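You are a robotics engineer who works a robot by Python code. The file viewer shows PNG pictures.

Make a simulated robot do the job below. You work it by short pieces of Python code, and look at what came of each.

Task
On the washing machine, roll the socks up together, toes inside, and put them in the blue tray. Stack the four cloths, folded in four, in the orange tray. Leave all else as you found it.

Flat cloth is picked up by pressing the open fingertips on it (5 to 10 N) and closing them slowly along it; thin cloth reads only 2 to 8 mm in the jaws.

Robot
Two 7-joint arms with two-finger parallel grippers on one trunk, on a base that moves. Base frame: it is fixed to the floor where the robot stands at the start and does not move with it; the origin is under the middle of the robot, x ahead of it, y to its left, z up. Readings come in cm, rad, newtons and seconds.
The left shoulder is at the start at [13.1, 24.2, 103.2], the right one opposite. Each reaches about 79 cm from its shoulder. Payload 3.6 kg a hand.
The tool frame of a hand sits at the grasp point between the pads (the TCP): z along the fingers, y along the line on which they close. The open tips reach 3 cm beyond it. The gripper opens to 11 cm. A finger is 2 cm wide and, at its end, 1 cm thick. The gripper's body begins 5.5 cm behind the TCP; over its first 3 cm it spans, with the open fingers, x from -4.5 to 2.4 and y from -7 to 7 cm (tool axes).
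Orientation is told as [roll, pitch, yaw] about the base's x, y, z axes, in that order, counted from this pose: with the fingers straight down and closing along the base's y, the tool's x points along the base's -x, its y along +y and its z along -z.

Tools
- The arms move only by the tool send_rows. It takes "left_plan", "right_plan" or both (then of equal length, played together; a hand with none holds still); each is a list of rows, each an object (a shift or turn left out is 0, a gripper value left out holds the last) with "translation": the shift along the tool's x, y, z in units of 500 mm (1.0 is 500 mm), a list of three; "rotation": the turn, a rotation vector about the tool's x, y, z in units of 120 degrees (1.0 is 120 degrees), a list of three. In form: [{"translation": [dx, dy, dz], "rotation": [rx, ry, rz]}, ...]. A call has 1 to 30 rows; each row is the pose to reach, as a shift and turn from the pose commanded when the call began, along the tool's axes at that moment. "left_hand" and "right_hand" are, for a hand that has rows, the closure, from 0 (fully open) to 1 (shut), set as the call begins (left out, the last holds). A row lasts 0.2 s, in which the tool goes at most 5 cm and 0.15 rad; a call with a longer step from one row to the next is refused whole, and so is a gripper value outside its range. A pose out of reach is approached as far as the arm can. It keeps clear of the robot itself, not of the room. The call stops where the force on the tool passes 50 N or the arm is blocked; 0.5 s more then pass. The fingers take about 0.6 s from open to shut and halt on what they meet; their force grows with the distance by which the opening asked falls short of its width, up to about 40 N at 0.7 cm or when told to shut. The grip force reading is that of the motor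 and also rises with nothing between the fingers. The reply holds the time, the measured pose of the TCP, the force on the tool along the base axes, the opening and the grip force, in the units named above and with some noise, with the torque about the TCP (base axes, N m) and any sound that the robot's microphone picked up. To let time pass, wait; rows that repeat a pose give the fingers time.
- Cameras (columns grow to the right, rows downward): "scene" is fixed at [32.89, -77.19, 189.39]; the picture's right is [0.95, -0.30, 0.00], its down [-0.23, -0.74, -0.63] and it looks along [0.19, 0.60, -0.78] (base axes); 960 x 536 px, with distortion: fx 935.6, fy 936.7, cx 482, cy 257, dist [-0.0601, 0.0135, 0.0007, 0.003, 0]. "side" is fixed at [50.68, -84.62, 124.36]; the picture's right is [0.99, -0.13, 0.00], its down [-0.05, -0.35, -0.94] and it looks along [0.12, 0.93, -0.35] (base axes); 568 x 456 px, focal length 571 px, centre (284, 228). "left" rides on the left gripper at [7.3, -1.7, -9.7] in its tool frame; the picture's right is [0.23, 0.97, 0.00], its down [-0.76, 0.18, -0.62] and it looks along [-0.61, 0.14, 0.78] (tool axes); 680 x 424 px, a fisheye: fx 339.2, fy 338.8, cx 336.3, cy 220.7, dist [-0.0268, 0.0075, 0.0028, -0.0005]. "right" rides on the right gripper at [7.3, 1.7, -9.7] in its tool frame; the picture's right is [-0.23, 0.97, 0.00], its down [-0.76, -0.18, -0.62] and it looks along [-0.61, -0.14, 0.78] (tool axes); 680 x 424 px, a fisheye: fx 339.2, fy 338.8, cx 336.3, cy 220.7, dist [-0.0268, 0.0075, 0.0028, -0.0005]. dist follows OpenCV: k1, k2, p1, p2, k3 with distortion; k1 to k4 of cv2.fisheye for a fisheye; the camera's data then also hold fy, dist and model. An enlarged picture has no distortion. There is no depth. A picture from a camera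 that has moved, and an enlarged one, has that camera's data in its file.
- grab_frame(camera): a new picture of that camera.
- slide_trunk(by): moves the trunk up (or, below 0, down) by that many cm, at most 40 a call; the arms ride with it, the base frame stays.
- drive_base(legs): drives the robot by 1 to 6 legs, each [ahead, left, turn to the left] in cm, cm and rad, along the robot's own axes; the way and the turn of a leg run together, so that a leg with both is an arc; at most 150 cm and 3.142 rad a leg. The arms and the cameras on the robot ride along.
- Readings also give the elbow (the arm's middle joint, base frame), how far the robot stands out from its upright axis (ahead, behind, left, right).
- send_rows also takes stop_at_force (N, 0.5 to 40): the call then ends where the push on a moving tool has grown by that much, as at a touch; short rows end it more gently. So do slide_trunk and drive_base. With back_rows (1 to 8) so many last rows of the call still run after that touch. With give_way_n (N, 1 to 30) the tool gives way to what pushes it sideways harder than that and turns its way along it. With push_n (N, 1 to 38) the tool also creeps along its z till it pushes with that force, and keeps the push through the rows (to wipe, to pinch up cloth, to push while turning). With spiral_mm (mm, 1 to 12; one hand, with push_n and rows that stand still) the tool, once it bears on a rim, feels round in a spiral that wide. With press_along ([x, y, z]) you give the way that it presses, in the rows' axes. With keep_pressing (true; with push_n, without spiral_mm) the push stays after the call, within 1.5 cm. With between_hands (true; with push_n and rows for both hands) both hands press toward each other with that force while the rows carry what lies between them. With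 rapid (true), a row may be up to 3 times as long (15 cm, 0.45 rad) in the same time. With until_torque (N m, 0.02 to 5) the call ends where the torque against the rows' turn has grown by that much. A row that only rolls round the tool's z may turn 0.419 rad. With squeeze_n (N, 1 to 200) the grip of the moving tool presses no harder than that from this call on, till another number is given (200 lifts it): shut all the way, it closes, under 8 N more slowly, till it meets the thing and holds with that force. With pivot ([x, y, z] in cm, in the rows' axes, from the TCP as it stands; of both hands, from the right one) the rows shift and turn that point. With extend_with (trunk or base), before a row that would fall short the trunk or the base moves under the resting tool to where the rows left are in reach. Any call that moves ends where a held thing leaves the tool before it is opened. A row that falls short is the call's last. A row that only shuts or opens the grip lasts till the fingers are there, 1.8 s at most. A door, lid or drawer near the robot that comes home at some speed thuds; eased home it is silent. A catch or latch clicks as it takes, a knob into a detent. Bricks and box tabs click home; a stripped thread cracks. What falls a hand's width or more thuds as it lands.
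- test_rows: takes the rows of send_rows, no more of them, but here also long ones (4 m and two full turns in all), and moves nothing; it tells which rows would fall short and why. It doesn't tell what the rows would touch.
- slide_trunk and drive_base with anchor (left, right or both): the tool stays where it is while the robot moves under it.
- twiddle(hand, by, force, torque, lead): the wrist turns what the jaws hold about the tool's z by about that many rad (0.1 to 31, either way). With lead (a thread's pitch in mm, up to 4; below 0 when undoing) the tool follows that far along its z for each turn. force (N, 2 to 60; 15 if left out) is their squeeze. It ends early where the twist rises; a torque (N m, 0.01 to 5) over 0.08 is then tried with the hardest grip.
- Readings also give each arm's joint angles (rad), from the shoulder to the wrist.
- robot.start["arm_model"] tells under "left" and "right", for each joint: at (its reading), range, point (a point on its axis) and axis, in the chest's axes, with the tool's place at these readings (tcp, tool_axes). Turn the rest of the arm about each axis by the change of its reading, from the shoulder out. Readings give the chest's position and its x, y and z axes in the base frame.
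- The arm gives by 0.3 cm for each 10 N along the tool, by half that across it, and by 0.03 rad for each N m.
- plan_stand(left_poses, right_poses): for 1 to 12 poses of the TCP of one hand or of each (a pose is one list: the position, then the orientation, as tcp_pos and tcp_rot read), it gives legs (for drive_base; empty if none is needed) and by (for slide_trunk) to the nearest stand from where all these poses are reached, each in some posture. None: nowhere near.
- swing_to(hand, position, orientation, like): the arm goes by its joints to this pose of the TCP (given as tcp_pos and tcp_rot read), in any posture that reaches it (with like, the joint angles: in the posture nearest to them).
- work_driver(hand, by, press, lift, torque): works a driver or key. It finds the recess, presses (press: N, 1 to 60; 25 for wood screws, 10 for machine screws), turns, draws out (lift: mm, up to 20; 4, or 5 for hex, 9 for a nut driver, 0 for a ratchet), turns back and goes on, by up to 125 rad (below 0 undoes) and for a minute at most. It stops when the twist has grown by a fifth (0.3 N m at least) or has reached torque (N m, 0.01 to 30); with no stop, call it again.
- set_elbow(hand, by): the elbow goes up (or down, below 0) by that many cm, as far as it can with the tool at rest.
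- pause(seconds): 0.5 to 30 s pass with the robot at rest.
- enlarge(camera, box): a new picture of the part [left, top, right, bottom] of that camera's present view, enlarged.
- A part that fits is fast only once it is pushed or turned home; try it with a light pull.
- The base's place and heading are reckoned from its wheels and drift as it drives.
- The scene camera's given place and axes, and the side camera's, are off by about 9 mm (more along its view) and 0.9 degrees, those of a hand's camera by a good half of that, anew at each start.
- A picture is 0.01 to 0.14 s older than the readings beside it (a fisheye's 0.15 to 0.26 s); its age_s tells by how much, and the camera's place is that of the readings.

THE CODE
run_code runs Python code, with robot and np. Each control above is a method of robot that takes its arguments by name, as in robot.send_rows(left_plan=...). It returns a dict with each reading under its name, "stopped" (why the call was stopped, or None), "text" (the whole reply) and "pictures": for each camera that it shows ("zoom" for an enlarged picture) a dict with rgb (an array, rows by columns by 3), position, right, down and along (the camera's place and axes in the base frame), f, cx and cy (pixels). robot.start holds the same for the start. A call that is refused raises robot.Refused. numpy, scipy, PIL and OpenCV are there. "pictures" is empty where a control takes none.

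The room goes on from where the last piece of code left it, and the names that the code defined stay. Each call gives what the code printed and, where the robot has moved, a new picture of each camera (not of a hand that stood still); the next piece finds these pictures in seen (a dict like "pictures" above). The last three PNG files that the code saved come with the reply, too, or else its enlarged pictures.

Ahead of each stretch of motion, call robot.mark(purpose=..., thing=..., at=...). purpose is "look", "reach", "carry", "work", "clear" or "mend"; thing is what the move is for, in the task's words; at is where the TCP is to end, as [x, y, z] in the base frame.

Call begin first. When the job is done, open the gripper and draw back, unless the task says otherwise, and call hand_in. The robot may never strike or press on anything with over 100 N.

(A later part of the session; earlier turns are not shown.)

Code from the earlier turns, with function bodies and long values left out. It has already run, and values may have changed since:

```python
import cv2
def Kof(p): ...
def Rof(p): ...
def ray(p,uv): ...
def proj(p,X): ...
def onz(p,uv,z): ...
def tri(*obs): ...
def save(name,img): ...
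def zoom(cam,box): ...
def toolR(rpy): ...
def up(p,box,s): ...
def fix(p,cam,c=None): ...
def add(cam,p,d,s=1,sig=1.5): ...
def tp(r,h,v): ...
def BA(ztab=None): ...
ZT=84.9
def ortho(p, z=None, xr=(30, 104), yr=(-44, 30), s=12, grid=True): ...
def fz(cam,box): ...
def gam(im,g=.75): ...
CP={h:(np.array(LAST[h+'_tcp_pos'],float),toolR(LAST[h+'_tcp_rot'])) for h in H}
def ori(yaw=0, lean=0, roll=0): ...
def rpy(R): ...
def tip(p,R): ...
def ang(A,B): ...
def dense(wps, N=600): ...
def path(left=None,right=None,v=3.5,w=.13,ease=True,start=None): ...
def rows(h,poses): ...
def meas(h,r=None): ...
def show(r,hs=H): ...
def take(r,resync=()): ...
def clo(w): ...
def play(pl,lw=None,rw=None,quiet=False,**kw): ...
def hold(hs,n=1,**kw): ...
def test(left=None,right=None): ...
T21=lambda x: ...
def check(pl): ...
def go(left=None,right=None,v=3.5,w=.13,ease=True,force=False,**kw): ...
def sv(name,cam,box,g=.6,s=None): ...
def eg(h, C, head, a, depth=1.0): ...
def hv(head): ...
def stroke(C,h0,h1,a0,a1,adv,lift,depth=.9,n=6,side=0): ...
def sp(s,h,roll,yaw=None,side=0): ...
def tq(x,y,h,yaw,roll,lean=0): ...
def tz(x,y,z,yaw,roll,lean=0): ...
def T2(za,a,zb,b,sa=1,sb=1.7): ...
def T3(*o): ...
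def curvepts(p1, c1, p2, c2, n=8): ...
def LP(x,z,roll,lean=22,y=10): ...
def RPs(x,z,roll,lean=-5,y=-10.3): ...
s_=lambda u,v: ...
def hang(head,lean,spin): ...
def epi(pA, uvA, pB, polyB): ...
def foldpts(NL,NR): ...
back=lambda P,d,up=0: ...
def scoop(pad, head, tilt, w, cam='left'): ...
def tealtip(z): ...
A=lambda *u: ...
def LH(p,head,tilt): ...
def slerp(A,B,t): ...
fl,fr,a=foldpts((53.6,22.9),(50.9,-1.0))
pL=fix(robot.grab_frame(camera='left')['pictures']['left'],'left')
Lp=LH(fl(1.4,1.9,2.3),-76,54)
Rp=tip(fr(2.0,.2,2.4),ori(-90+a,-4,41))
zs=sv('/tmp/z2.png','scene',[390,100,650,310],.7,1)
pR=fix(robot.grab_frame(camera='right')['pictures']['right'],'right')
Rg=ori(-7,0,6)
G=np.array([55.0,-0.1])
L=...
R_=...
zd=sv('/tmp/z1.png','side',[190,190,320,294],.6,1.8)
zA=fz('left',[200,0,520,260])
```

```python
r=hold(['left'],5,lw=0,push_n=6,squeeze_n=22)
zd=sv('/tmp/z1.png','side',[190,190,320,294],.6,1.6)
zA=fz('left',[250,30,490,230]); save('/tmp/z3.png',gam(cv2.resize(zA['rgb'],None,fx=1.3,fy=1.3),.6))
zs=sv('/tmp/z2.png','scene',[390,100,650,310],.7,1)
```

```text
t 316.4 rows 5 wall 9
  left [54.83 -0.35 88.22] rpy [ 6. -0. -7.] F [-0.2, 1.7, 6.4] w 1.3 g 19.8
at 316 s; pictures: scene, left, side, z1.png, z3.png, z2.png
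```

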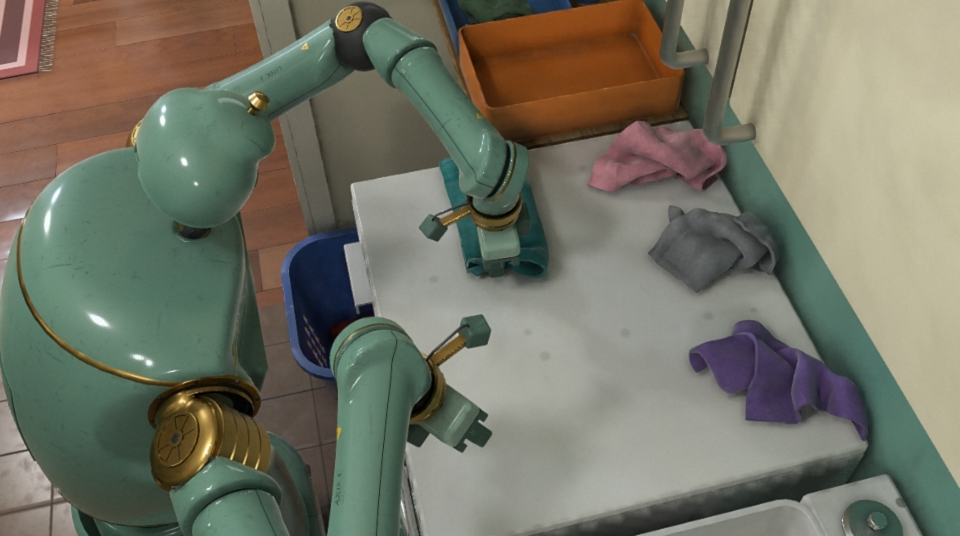

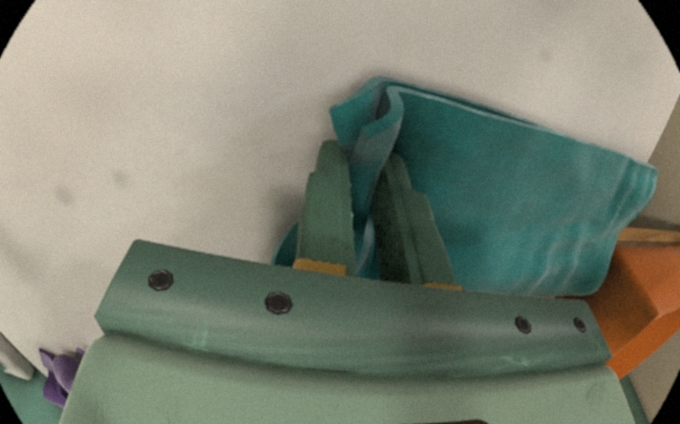

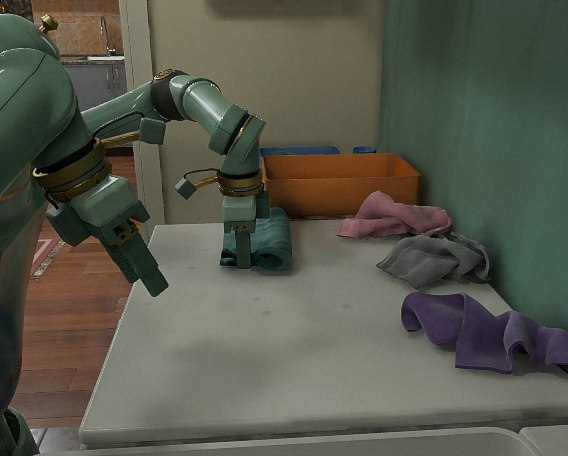

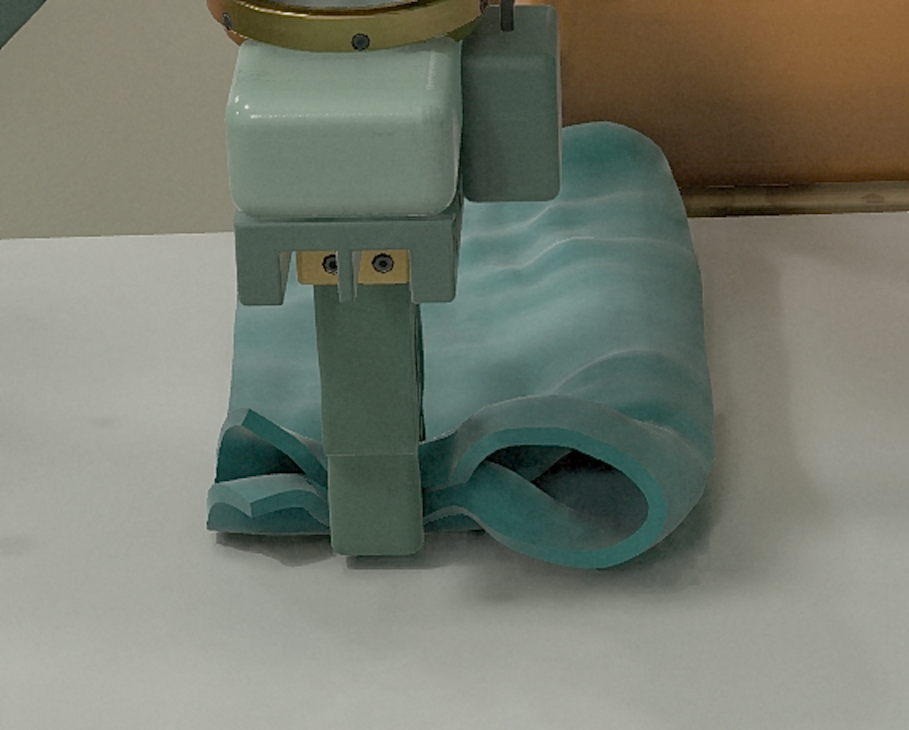

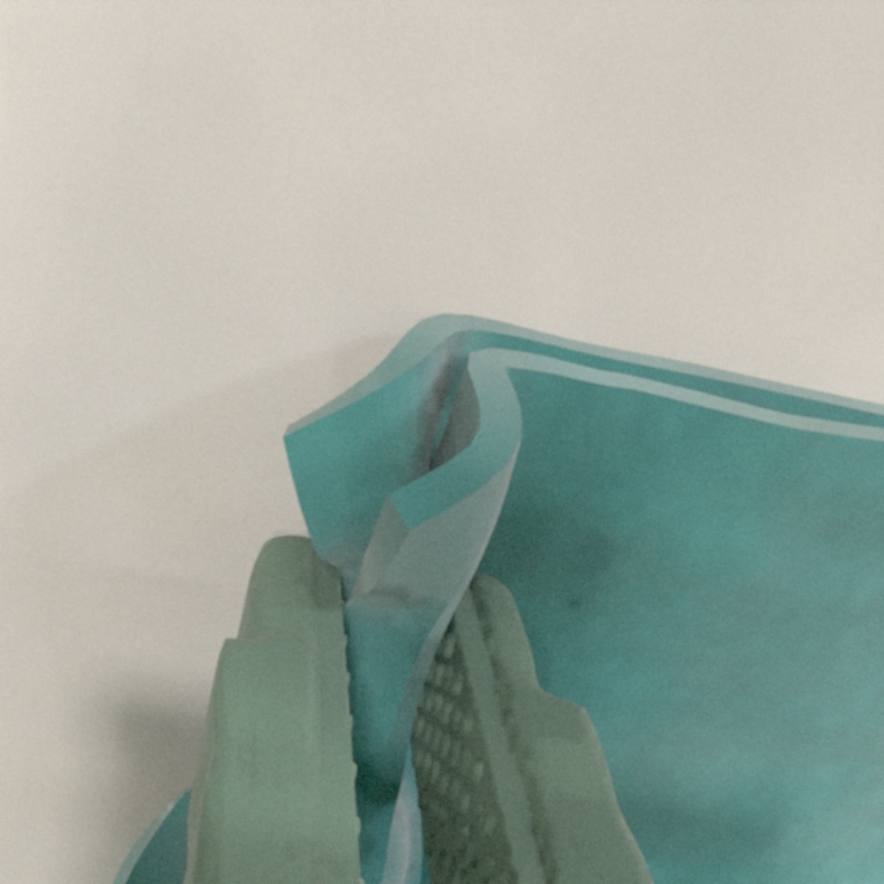

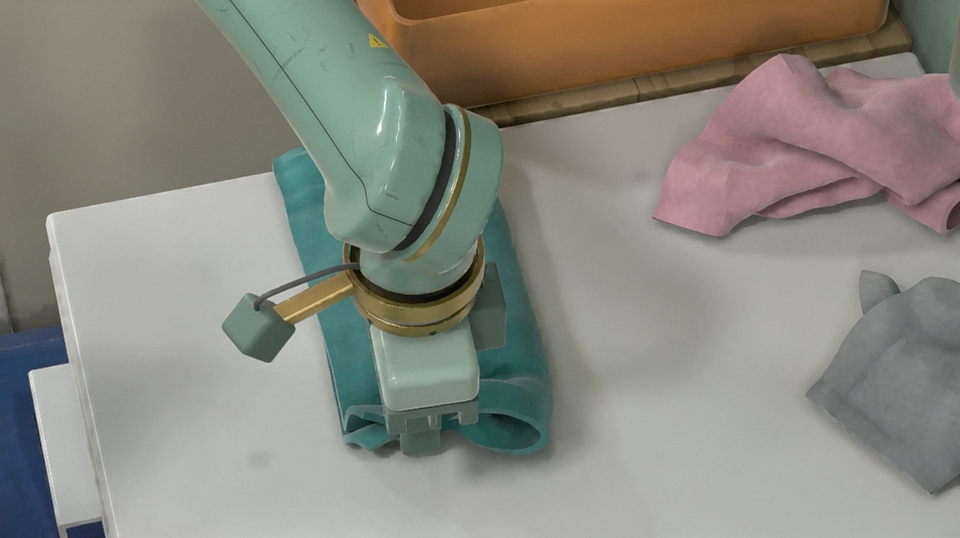

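```python
robot.mark(purpose='work',thing='teal cloth, second fold',at=[56,10,98])
def FP(y,h,roll,x0=54.9,k=.105,lean=0): return tip([x0+k*y,y,ZT+h],ori(-7,lean,roll))
r=go(left=[FP(1,4.5,10),FP(4,8.8,4),FP(9,10.3,-14)],v=2,w=.1)
zd=sv('/tmp/z1.png','side',[190,140,350,290],.6,1.6)
pL=fix(robot.grab_frame(camera='left')['pictures']['left'],'left'); save('/tmp/z3.png',gam(cv2.resize(pL['rgb'],None,fx=1.5,fy=1.5),.6))
zs=sv('/tmp/z2.png','scene',[390,100,650,310],.7,1)
```

```text
t 318.8 rows 10 wall 8
  left [55.96  9.79 98.08] rpy [-14.   0.  -7.] F [0.2, 0.0, 0.0] w 1.27 g 20.8
at 319 s; pictures: scene, left, side, z1.png, z3.png, z2.png
```

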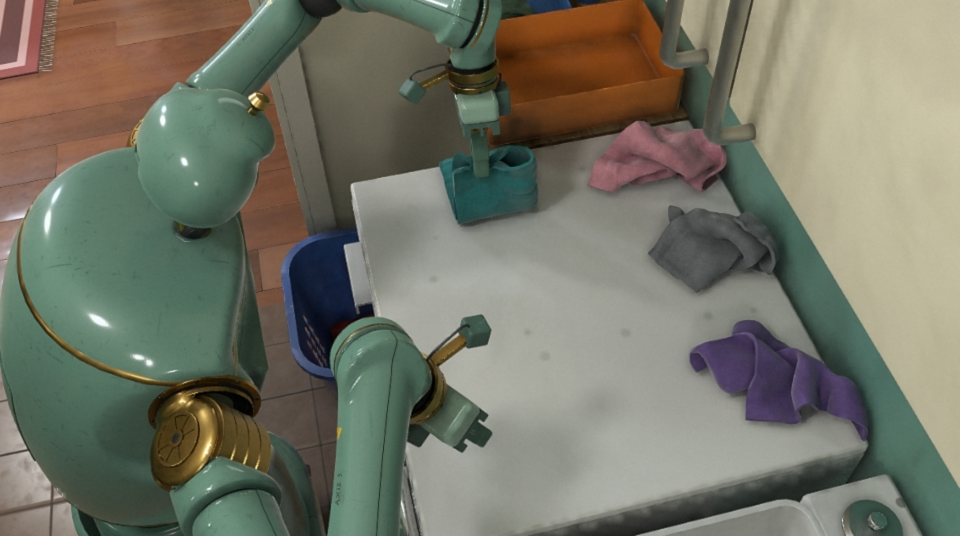

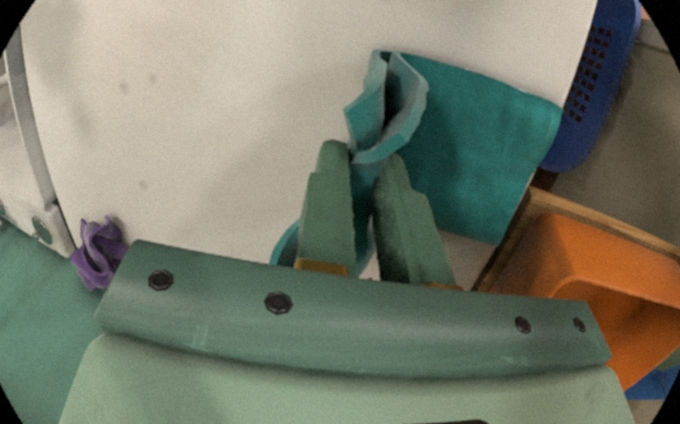

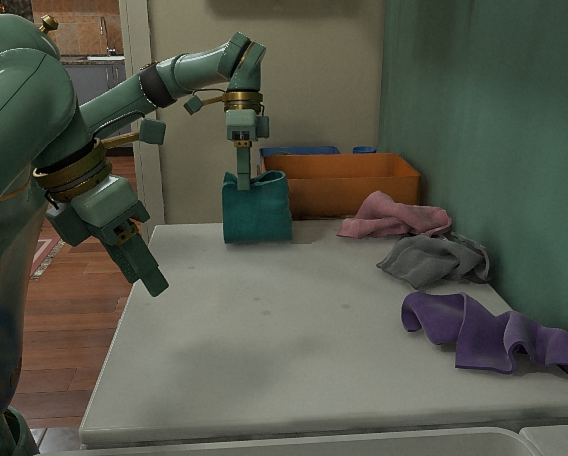

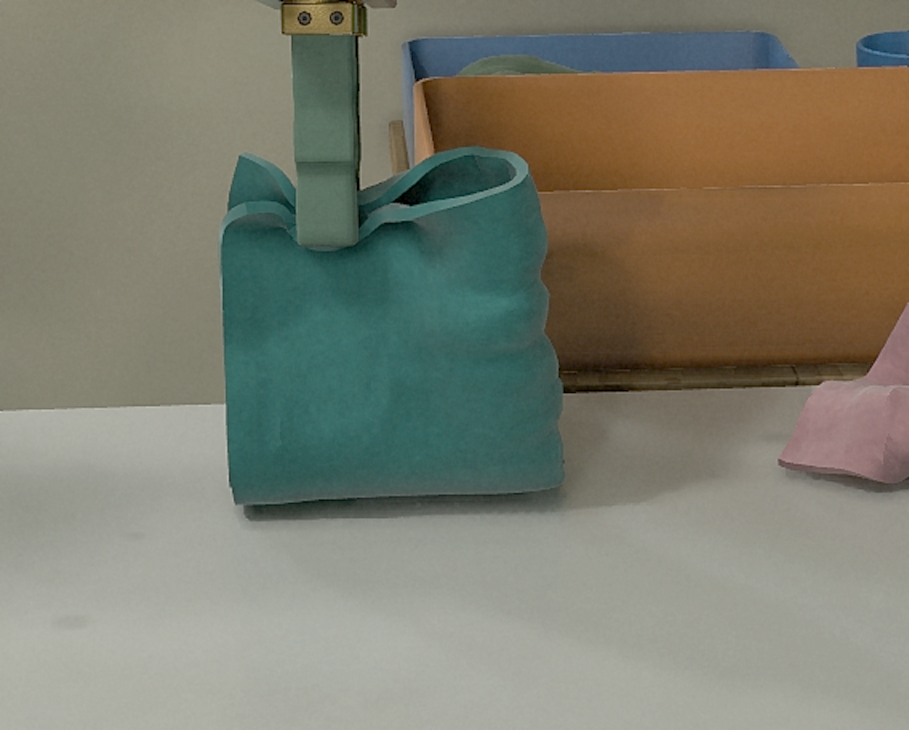

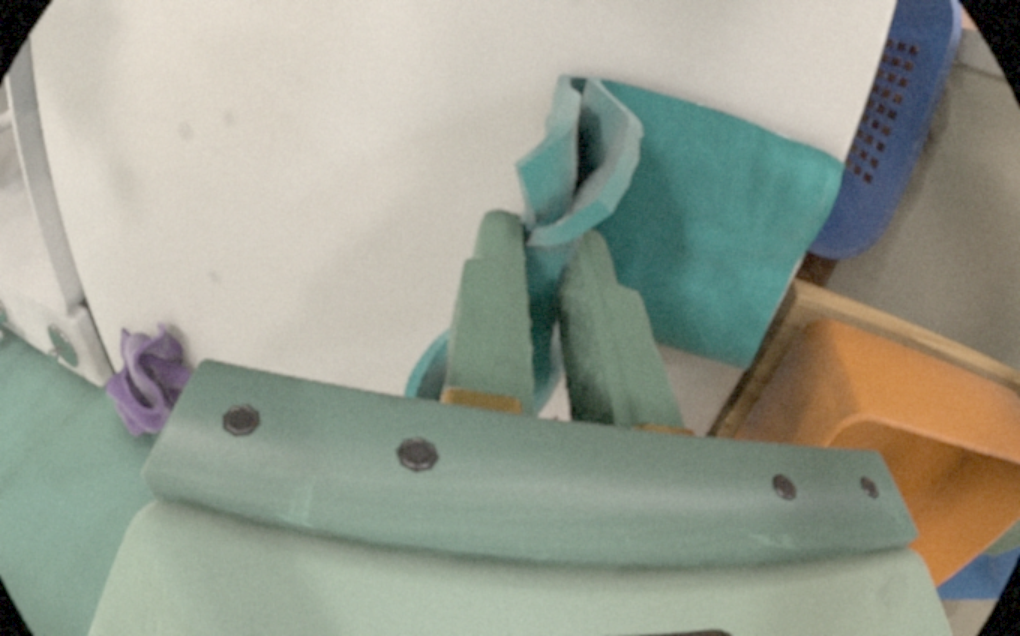

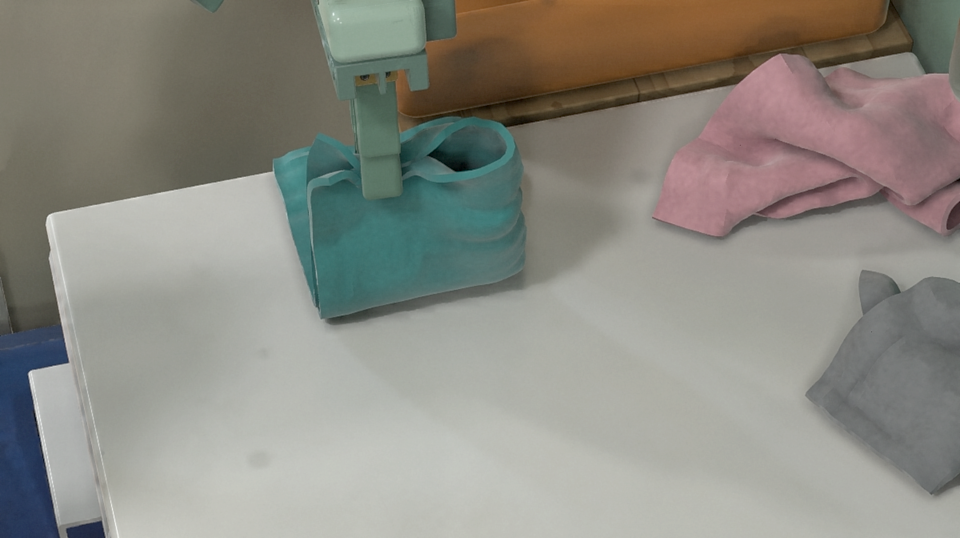

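```python
robot.mark(purpose='work',thing='teal cloth, second fold',at=[56.2,20.6,90])
r=go(left=[tip([56,14.5,92.8],ori(-7,2,-30)),tip([56.2,18.6,87.9],ori(-6,3,-43))],v=2,w=.1)
zd=sv('/tmp/z1.png','side',[190,160,330,272],.6,1.6)
pL=fix(robot.grab_frame(camera='left')['pictures']['left'],'left'); save('/tmp/z3.png',gam(cv2.resize(pL['rgb'],None,fx=1.5,fy=1.5),.6))
zs=sv('/tmp/z2.png','scene',[400,100,600,260],.7,1)
```

```text
t 320.9 rows 9 wall 6
  left [56.39 20.69 89.99] rpy [-43.  -3.  -6.] F [-0.1, -0.2, -0.4] w 1.3 g 21.7
at 321 s; pictures: scene, left, side, z1.png, z3.png, z2.png
```

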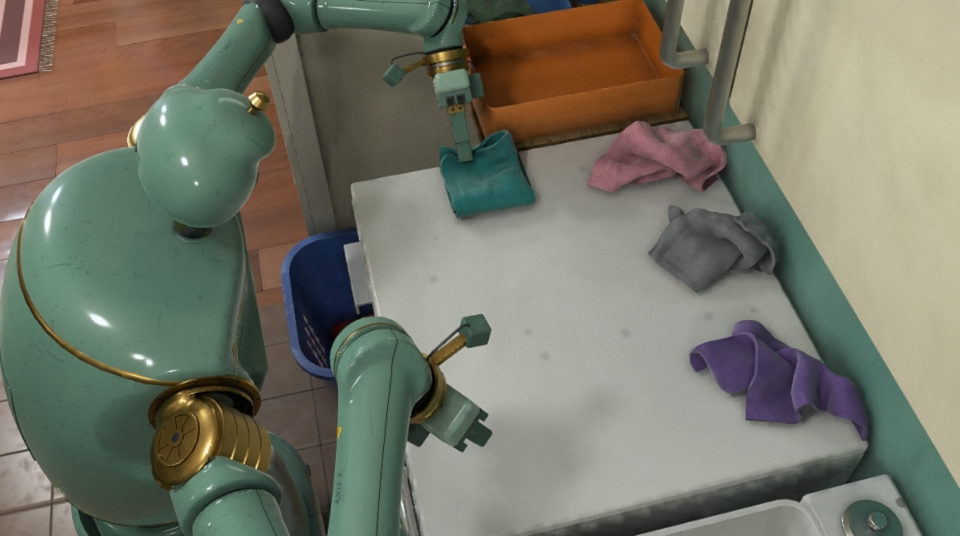

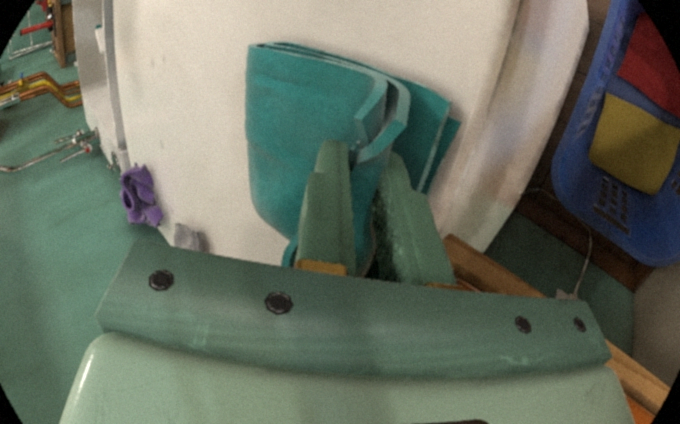

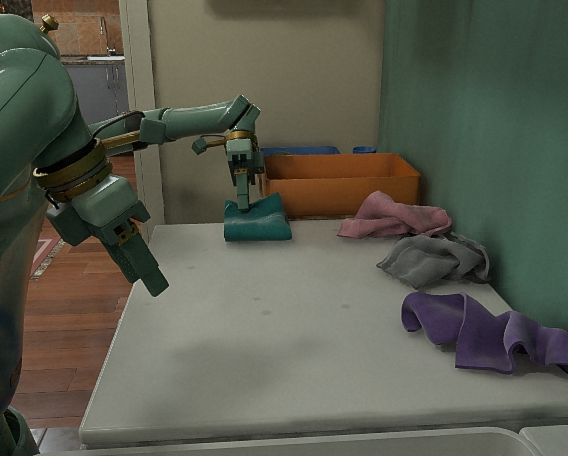

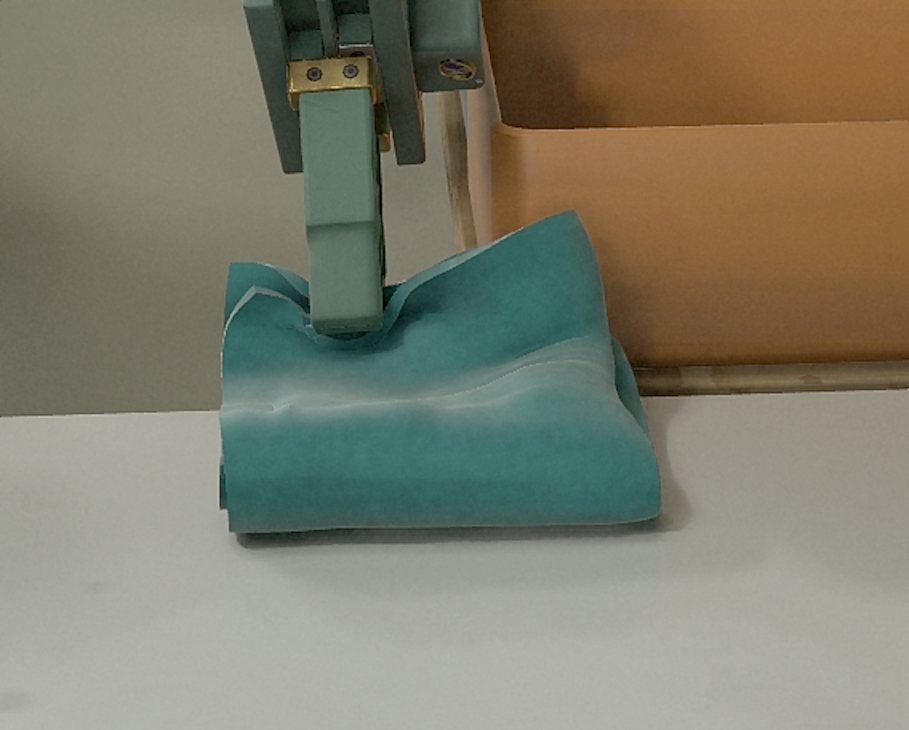

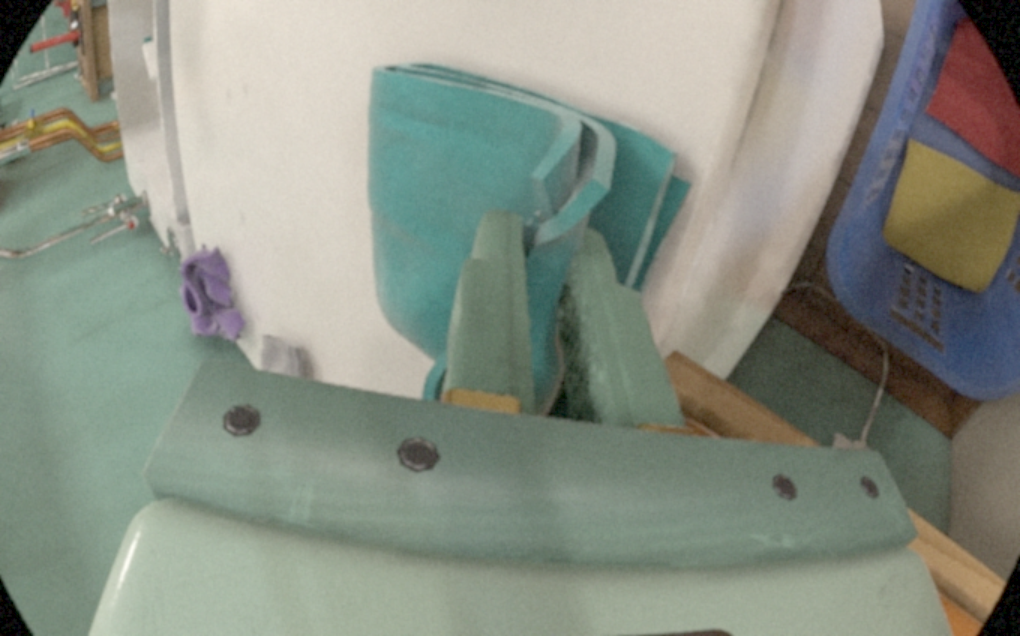

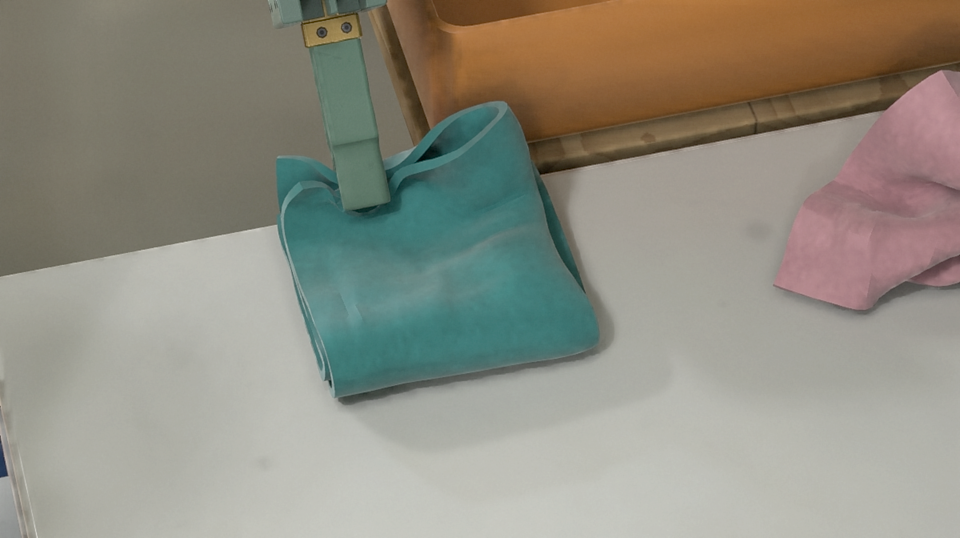

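```python
s=1/1.5
print('fold near',tri((zs,(336,392)),(pL,A(373,70)*s),(zd,A(231,525)/1.6)))
print('lower corners',onz(pL,A(676,156)*s,85.9),onz(pL,A(690,182)*s,85.1))
print('held outer',tri((zs,(298,183)),(pL,A(538,178)*s),(zd,A(254,288)/1.6)))
print('held inner',tri((zs,(277,157)),(pL,A(532,240)*s),(zd,A(229,264)/1.6)))
print('tube top',tri((zs,(503,102)),(zd,A(574,211)/1.6)),'fold far',tri((zs,(598,335)),(zd,A(660,505)/1.6)))
```

```text
fold near (array([52.3 ,  8.91, 86.52]), array([0.49, 0.46, 0.59]))
lower corners [[52.81 21.35 85.9 ]] [[53.58 21.62 85.1 ]]
held outer (array([53.4 , 19.52, 89.14]), array([0.15, 0.2 , 0.07]))
held inner (array([53.2 , 20.56, 90.04]), array([0.6 , 1.27, 0.73]))
tube top (array([62.91, 19.92, 90.89]), array([0.05, 0.05])) fold far (array([64.2 , 10.25, 85.27]), array([0.02, 0.02]))
at 321 s; pictures: none, as the robot has not moved
```

```python
robot.mark(purpose='clear',thing='teal cloth',at=[56,25,93])
Rl=ori(-6,3,-43)
r=play({'left':[tip([56.2,18.8,88.1],Rl),tip([56.2,19.2,88.4],Rl)]},lw=3.8,squeeze_n=200)
r=go(left=[tip([55.8,23.3,90.5],ori(-3,3,-46))],v=2.5,lw=6.5)
zd=sv('/tmp/z1.png','side',[190,160,330,272],.6,1.6)
zA=fz('left',[200,20,480,260]); save('/tmp/z3.png',gam(cv2.resize(zA['rgb'],None,fx=1.5,fy=1.5),.6))
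zs=sv('/tmp/z2.png','scene',[400,100,600,260],.7,1)
```

```text
t 321.8 rows 2 wall 2
  left [56.39 21.32 90.44] rpy [-43.  -3.  -6.] F [-0.3, -0.1, -0.3] w 3.78 g 0.2
t 322.8 rows 3 wall 3
  left [55.88 25.49 92.48] rpy [-46.  -3.  -3.] F [-0.1, -0.2, -0.5] w 6.48 g 0.1
at 323 s; pictures: scene, left, side, z1.png, z3.png, z2.png
```

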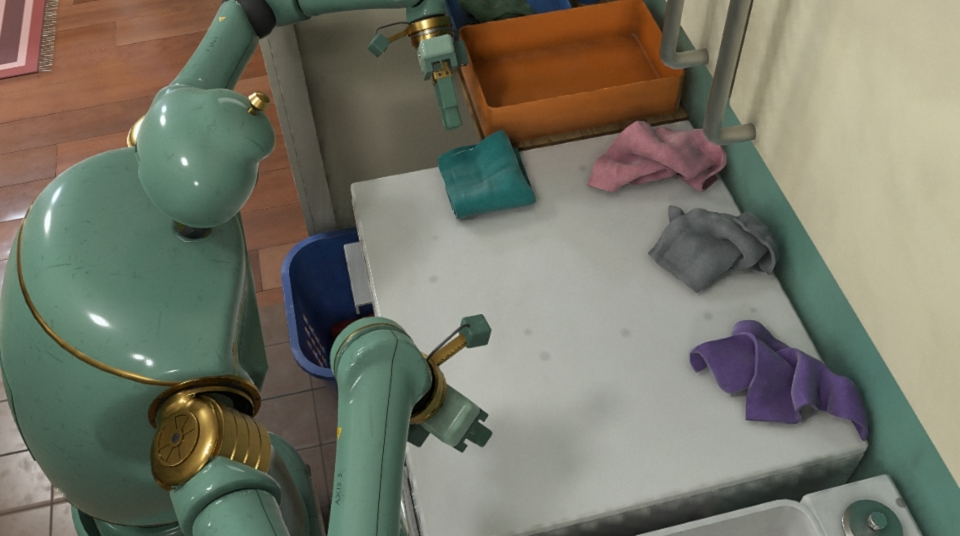

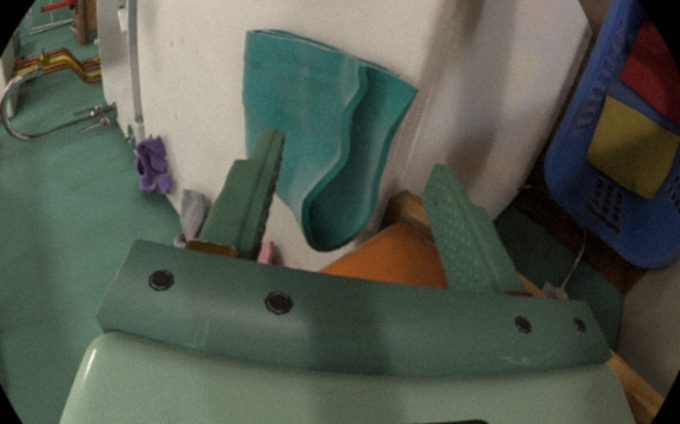

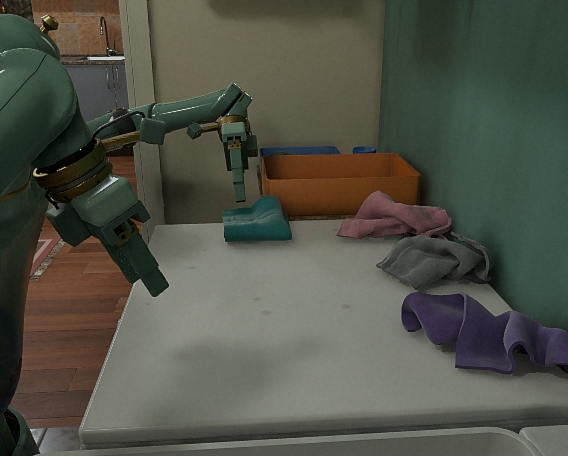

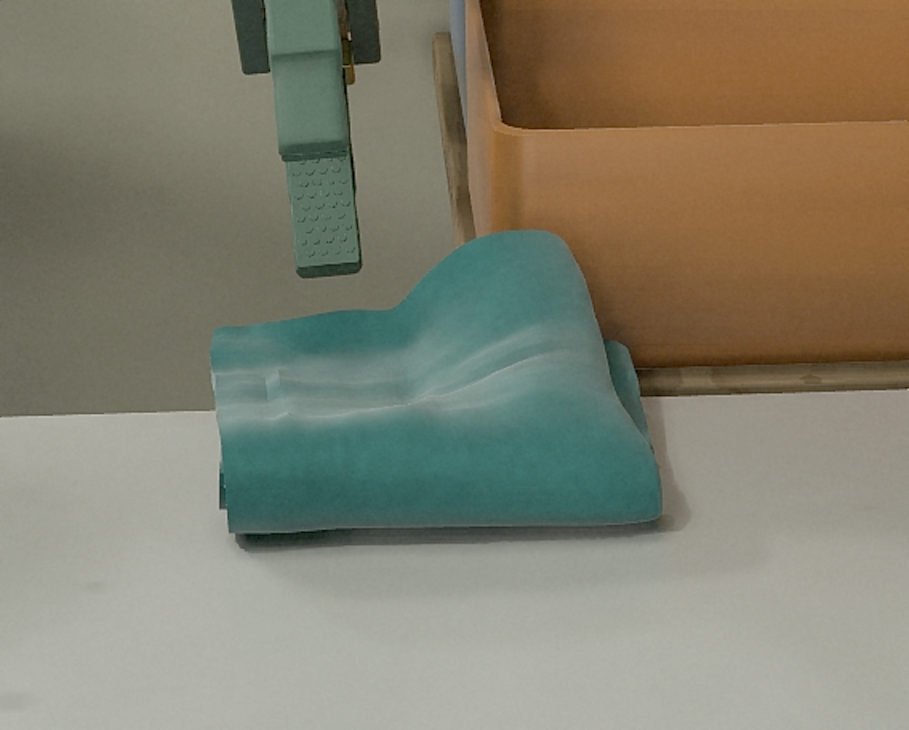

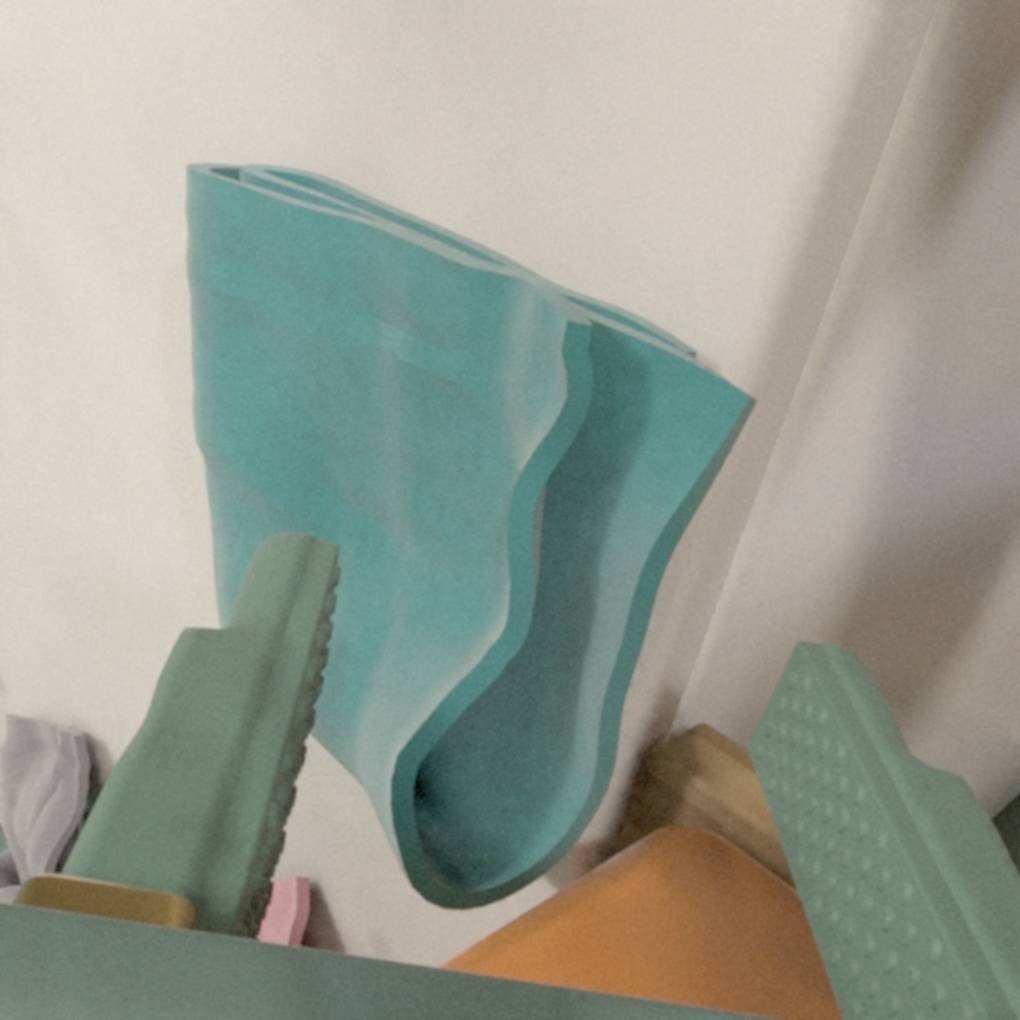

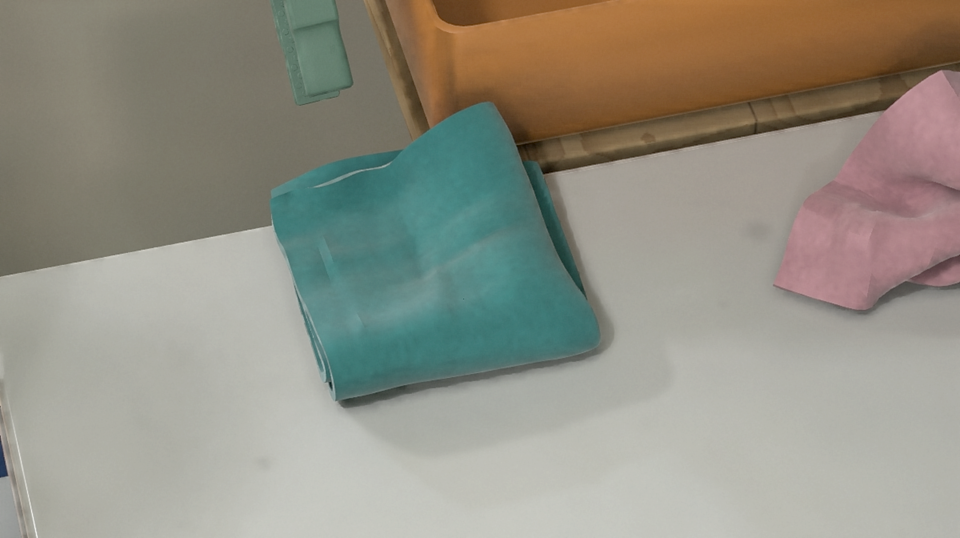

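```python
print('outer top',tri((zs,(272,198)),(zA,A(572,322)*s),(zd,A(213,335)/1.6)))
for z in (86,86.5,87): print('inner top',onz(zA,A(752,400)*s,z),proj(zs,onz(zA,A(752,400)*s,z)).round())
print('third',onz(zA,A(693,355)*s,85.9))
print(curvepts(zs,[(272,190),(320,165),(360,155),(402,149)],zA,A((752,400),(700,480),(655,560),(625,650),(605,760))*s,5).round(1))
print(curvepts(zs,[(272,198),(320,183),(388,163),(430,125),(487,102)],zA,A((572,322),(570,400),(520,490),(512,620),(450,690),(402,760),(405,860))*s,7).round(1))
```

```text
outer top (array([52.25, 20.28, 87.59]), array([0.14, 0.23, 0.24]))
inner top [[52.99 22.71 86.  ]] [[278. 185.]]
inner top [[52.85 23.01 86.5 ]] [[273. 173.]]
inner top [[52.7  23.31 87.  ]] [[267. 162.]]
third [[52.73 21.36 85.9 ]]
[[52.8 22.6 85.9  0.4]
 [54.1 22.6 86.5  0. ]
 [55.6 22.4 87.   0. ]
 [57.2 22.3 87.1  0. ]
 [58.8 22.3 86.9  0. ]]
[[52.3 20.3 87.8  0.2]
 [54.  20.4 87.8  0. ]
 [55.7 20.3 88.2  0. ]
 [57.6 20.4 88.2  0. ]
 [58.9 20.3 89.5  0. ]
 [60.5 20.4 90.2  0. ]
 [62.3 20.7 90.2  0.3]]
at 323 s; pictures: none, as the robot has not moved
```

```python
robot.mark(purpose='reach',thing='teal cloth, open side',at=[53,23.3,87])
RB=ori(5,0,-50); nB=-RB[:,1] if RB[2,1]<0 else RB[:,1]; print(nB,RB[:,2])
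UP=lambda p,w: tip(np.array(p,float)-nB*w/2,RB)     # pose from the tip edge of the upper pad
r=go(left=[UP([55.7,20.3,89.3],6.5),UP([55.7,18.7,87.2],6.5),UP([55.7,18.6,86.35],6.5)],v=2.2)
print(r['left_contact_force'])
r=go(left=[UP([53.3,20.5,86.35],6.5)],v=1.5)
zd=sv('/tmp/z1.png','side',[190,160,330,272],.6,1.6)
zA=fz('left',[200,20,480,260]); save('/tmp/z3.png',gam(cv2.resize(zA['rgb'],None,fx=1.3,fy=1.3),.6))
zs=sv('/tmp/z2.png','scene',[400,100,600,260],.7,1)
```

```text
[ 0.06 -0.64  0.77] [ 0.07 -0.76 -0.64]
t 324.2 rows 5 wall 2
  left [55.36 23.02 85.78] rpy [-50.   0.   5.] F [0.6, 0.1, 1.4] w 6.51 g 1.0
[0.6, 0.1, 1.4]
t 325.5 rows 4 wall 4
  left [53.01 24.9  85.72] rpy [-50.   0.   5.] F [0.7, -0.9, 1.5] w 6.51 g 1.2
at 325 s; pictures: scene, left, side, z1.png, z3.png, z2.png
```

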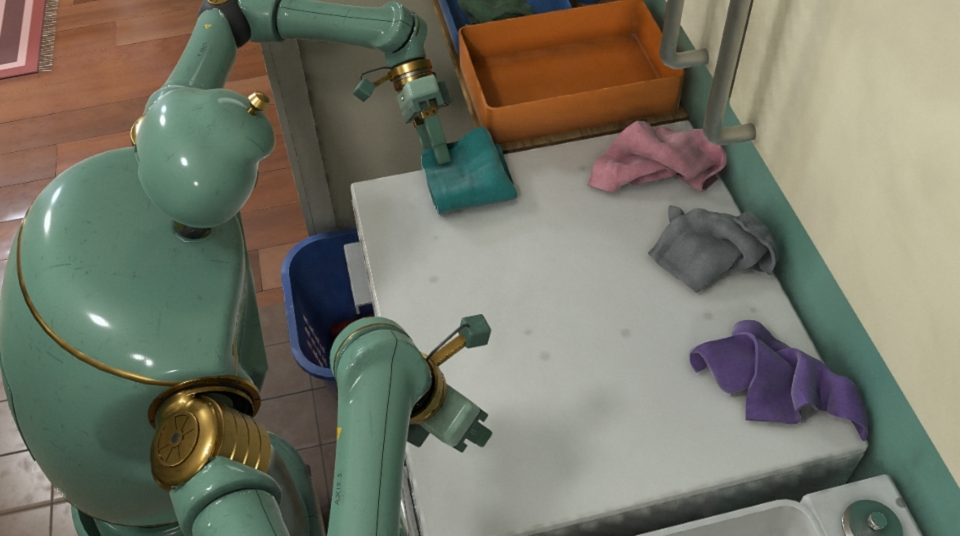

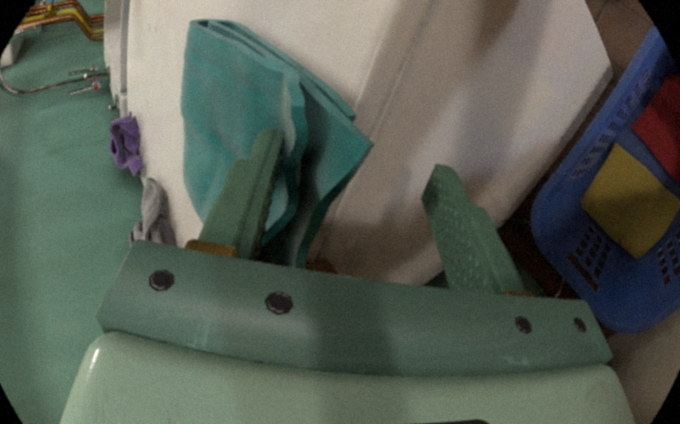

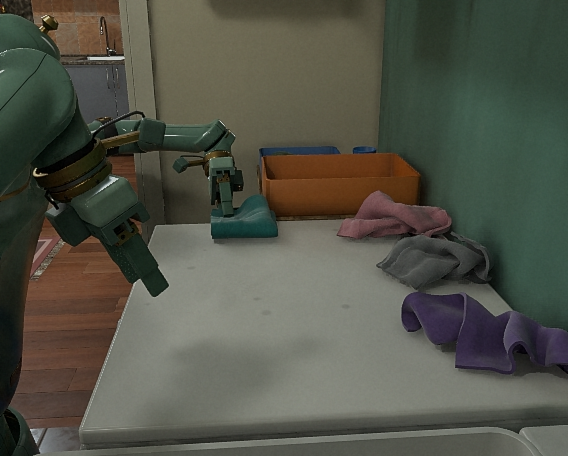

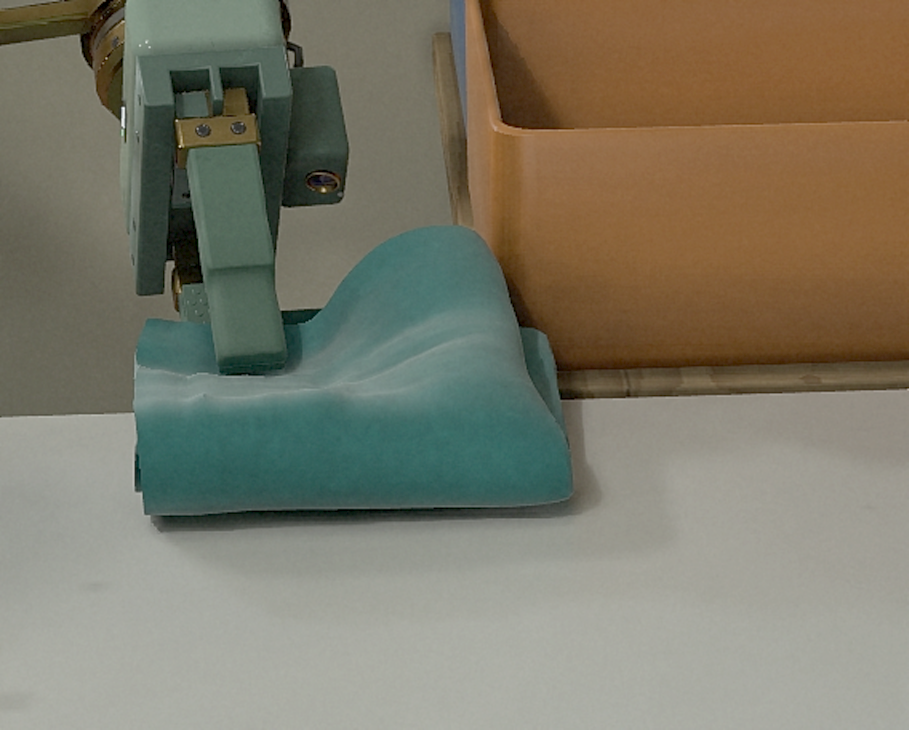

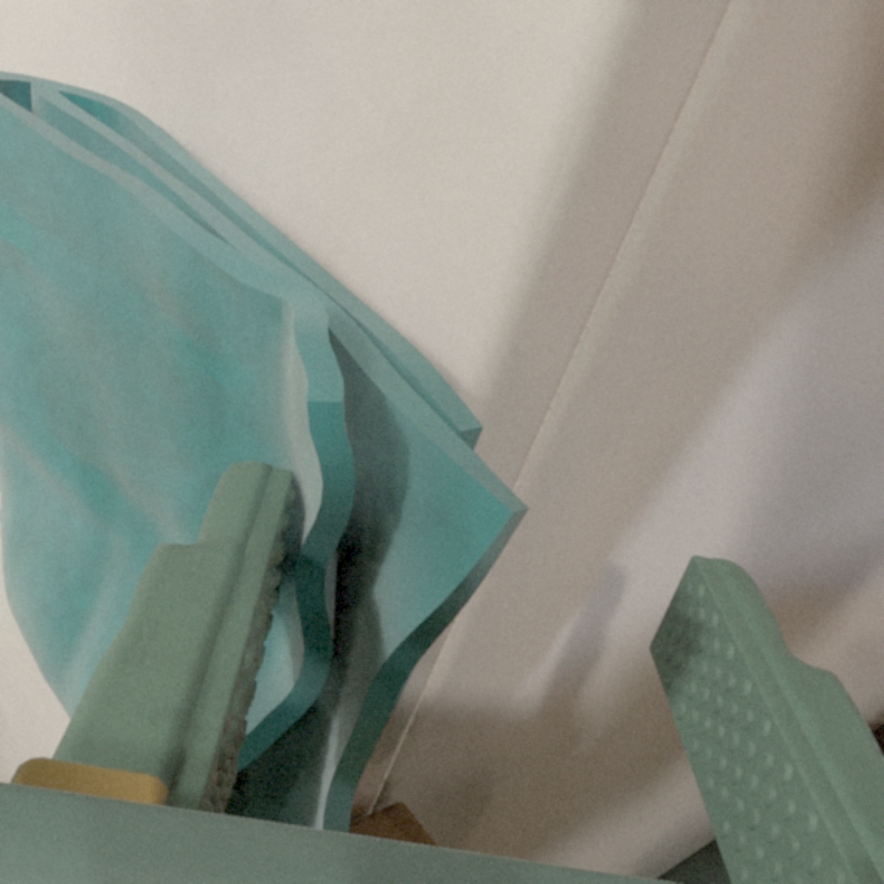

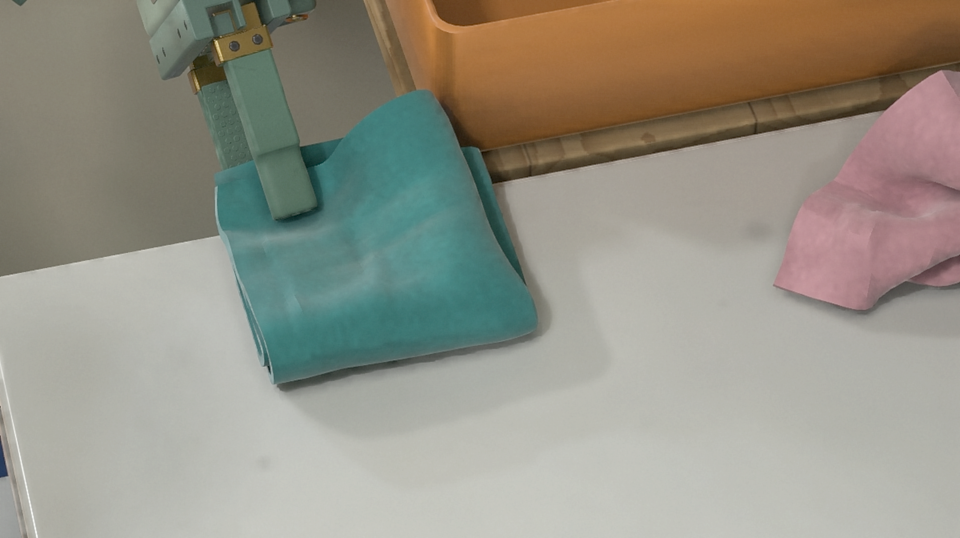

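```python
r=play({'left':[UP([53.3,20.6,86.4],3.5),UP([53.3,20.6,86.45],1.2)]},quiet=True)
r=hold(['left'],3,lw=0,squeeze_n=22)
zA=fz('left',[200,20,480,260]); save('/tmp/z3.png',gam(cv2.resize(zA['rgb'],None,fx=1.2,fy=1.2),.6))
if r['left_width']>.95:
    robot.mark(purpose='carry',thing='teal cloth',at=[62,21,106])
    r=go(left=[tip([53.8,19.8,90.5],ori(3,3,-40)),tip([55.5,18.5,97],ori(0,8,-22)),tip([61,20,103],ori(-2,12,-10))],v=2.6,w=.1)
zd=sv('/tmp/z1.png','side',[200,110,360,238],.6,1.6)
pL=fix(robot.grab_frame(camera='left')['pictures']['left'],'left'); save('/tmp/z2.png',gam(cv2.resize(pL['rgb'],None,fx=1.3,fy=1.3),.6))
```

```text
t 329.5 rows 3 wall 10
  left [53.15 23.42 87.93] rpy [-50.  -0.   5.] F [1.4, 2.0, 3.3] w 1.05 g 19.6
t 331.9 rows 10 wall 11
  left [ 60.46  20.63 105.75] rpy [-10. -12.  -2.] F [0.1, 0.0, -0.2] w 0.99 g 20.7
at 332 s; pictures: scene, left, side, z3.png, z1.png, z2.png
```

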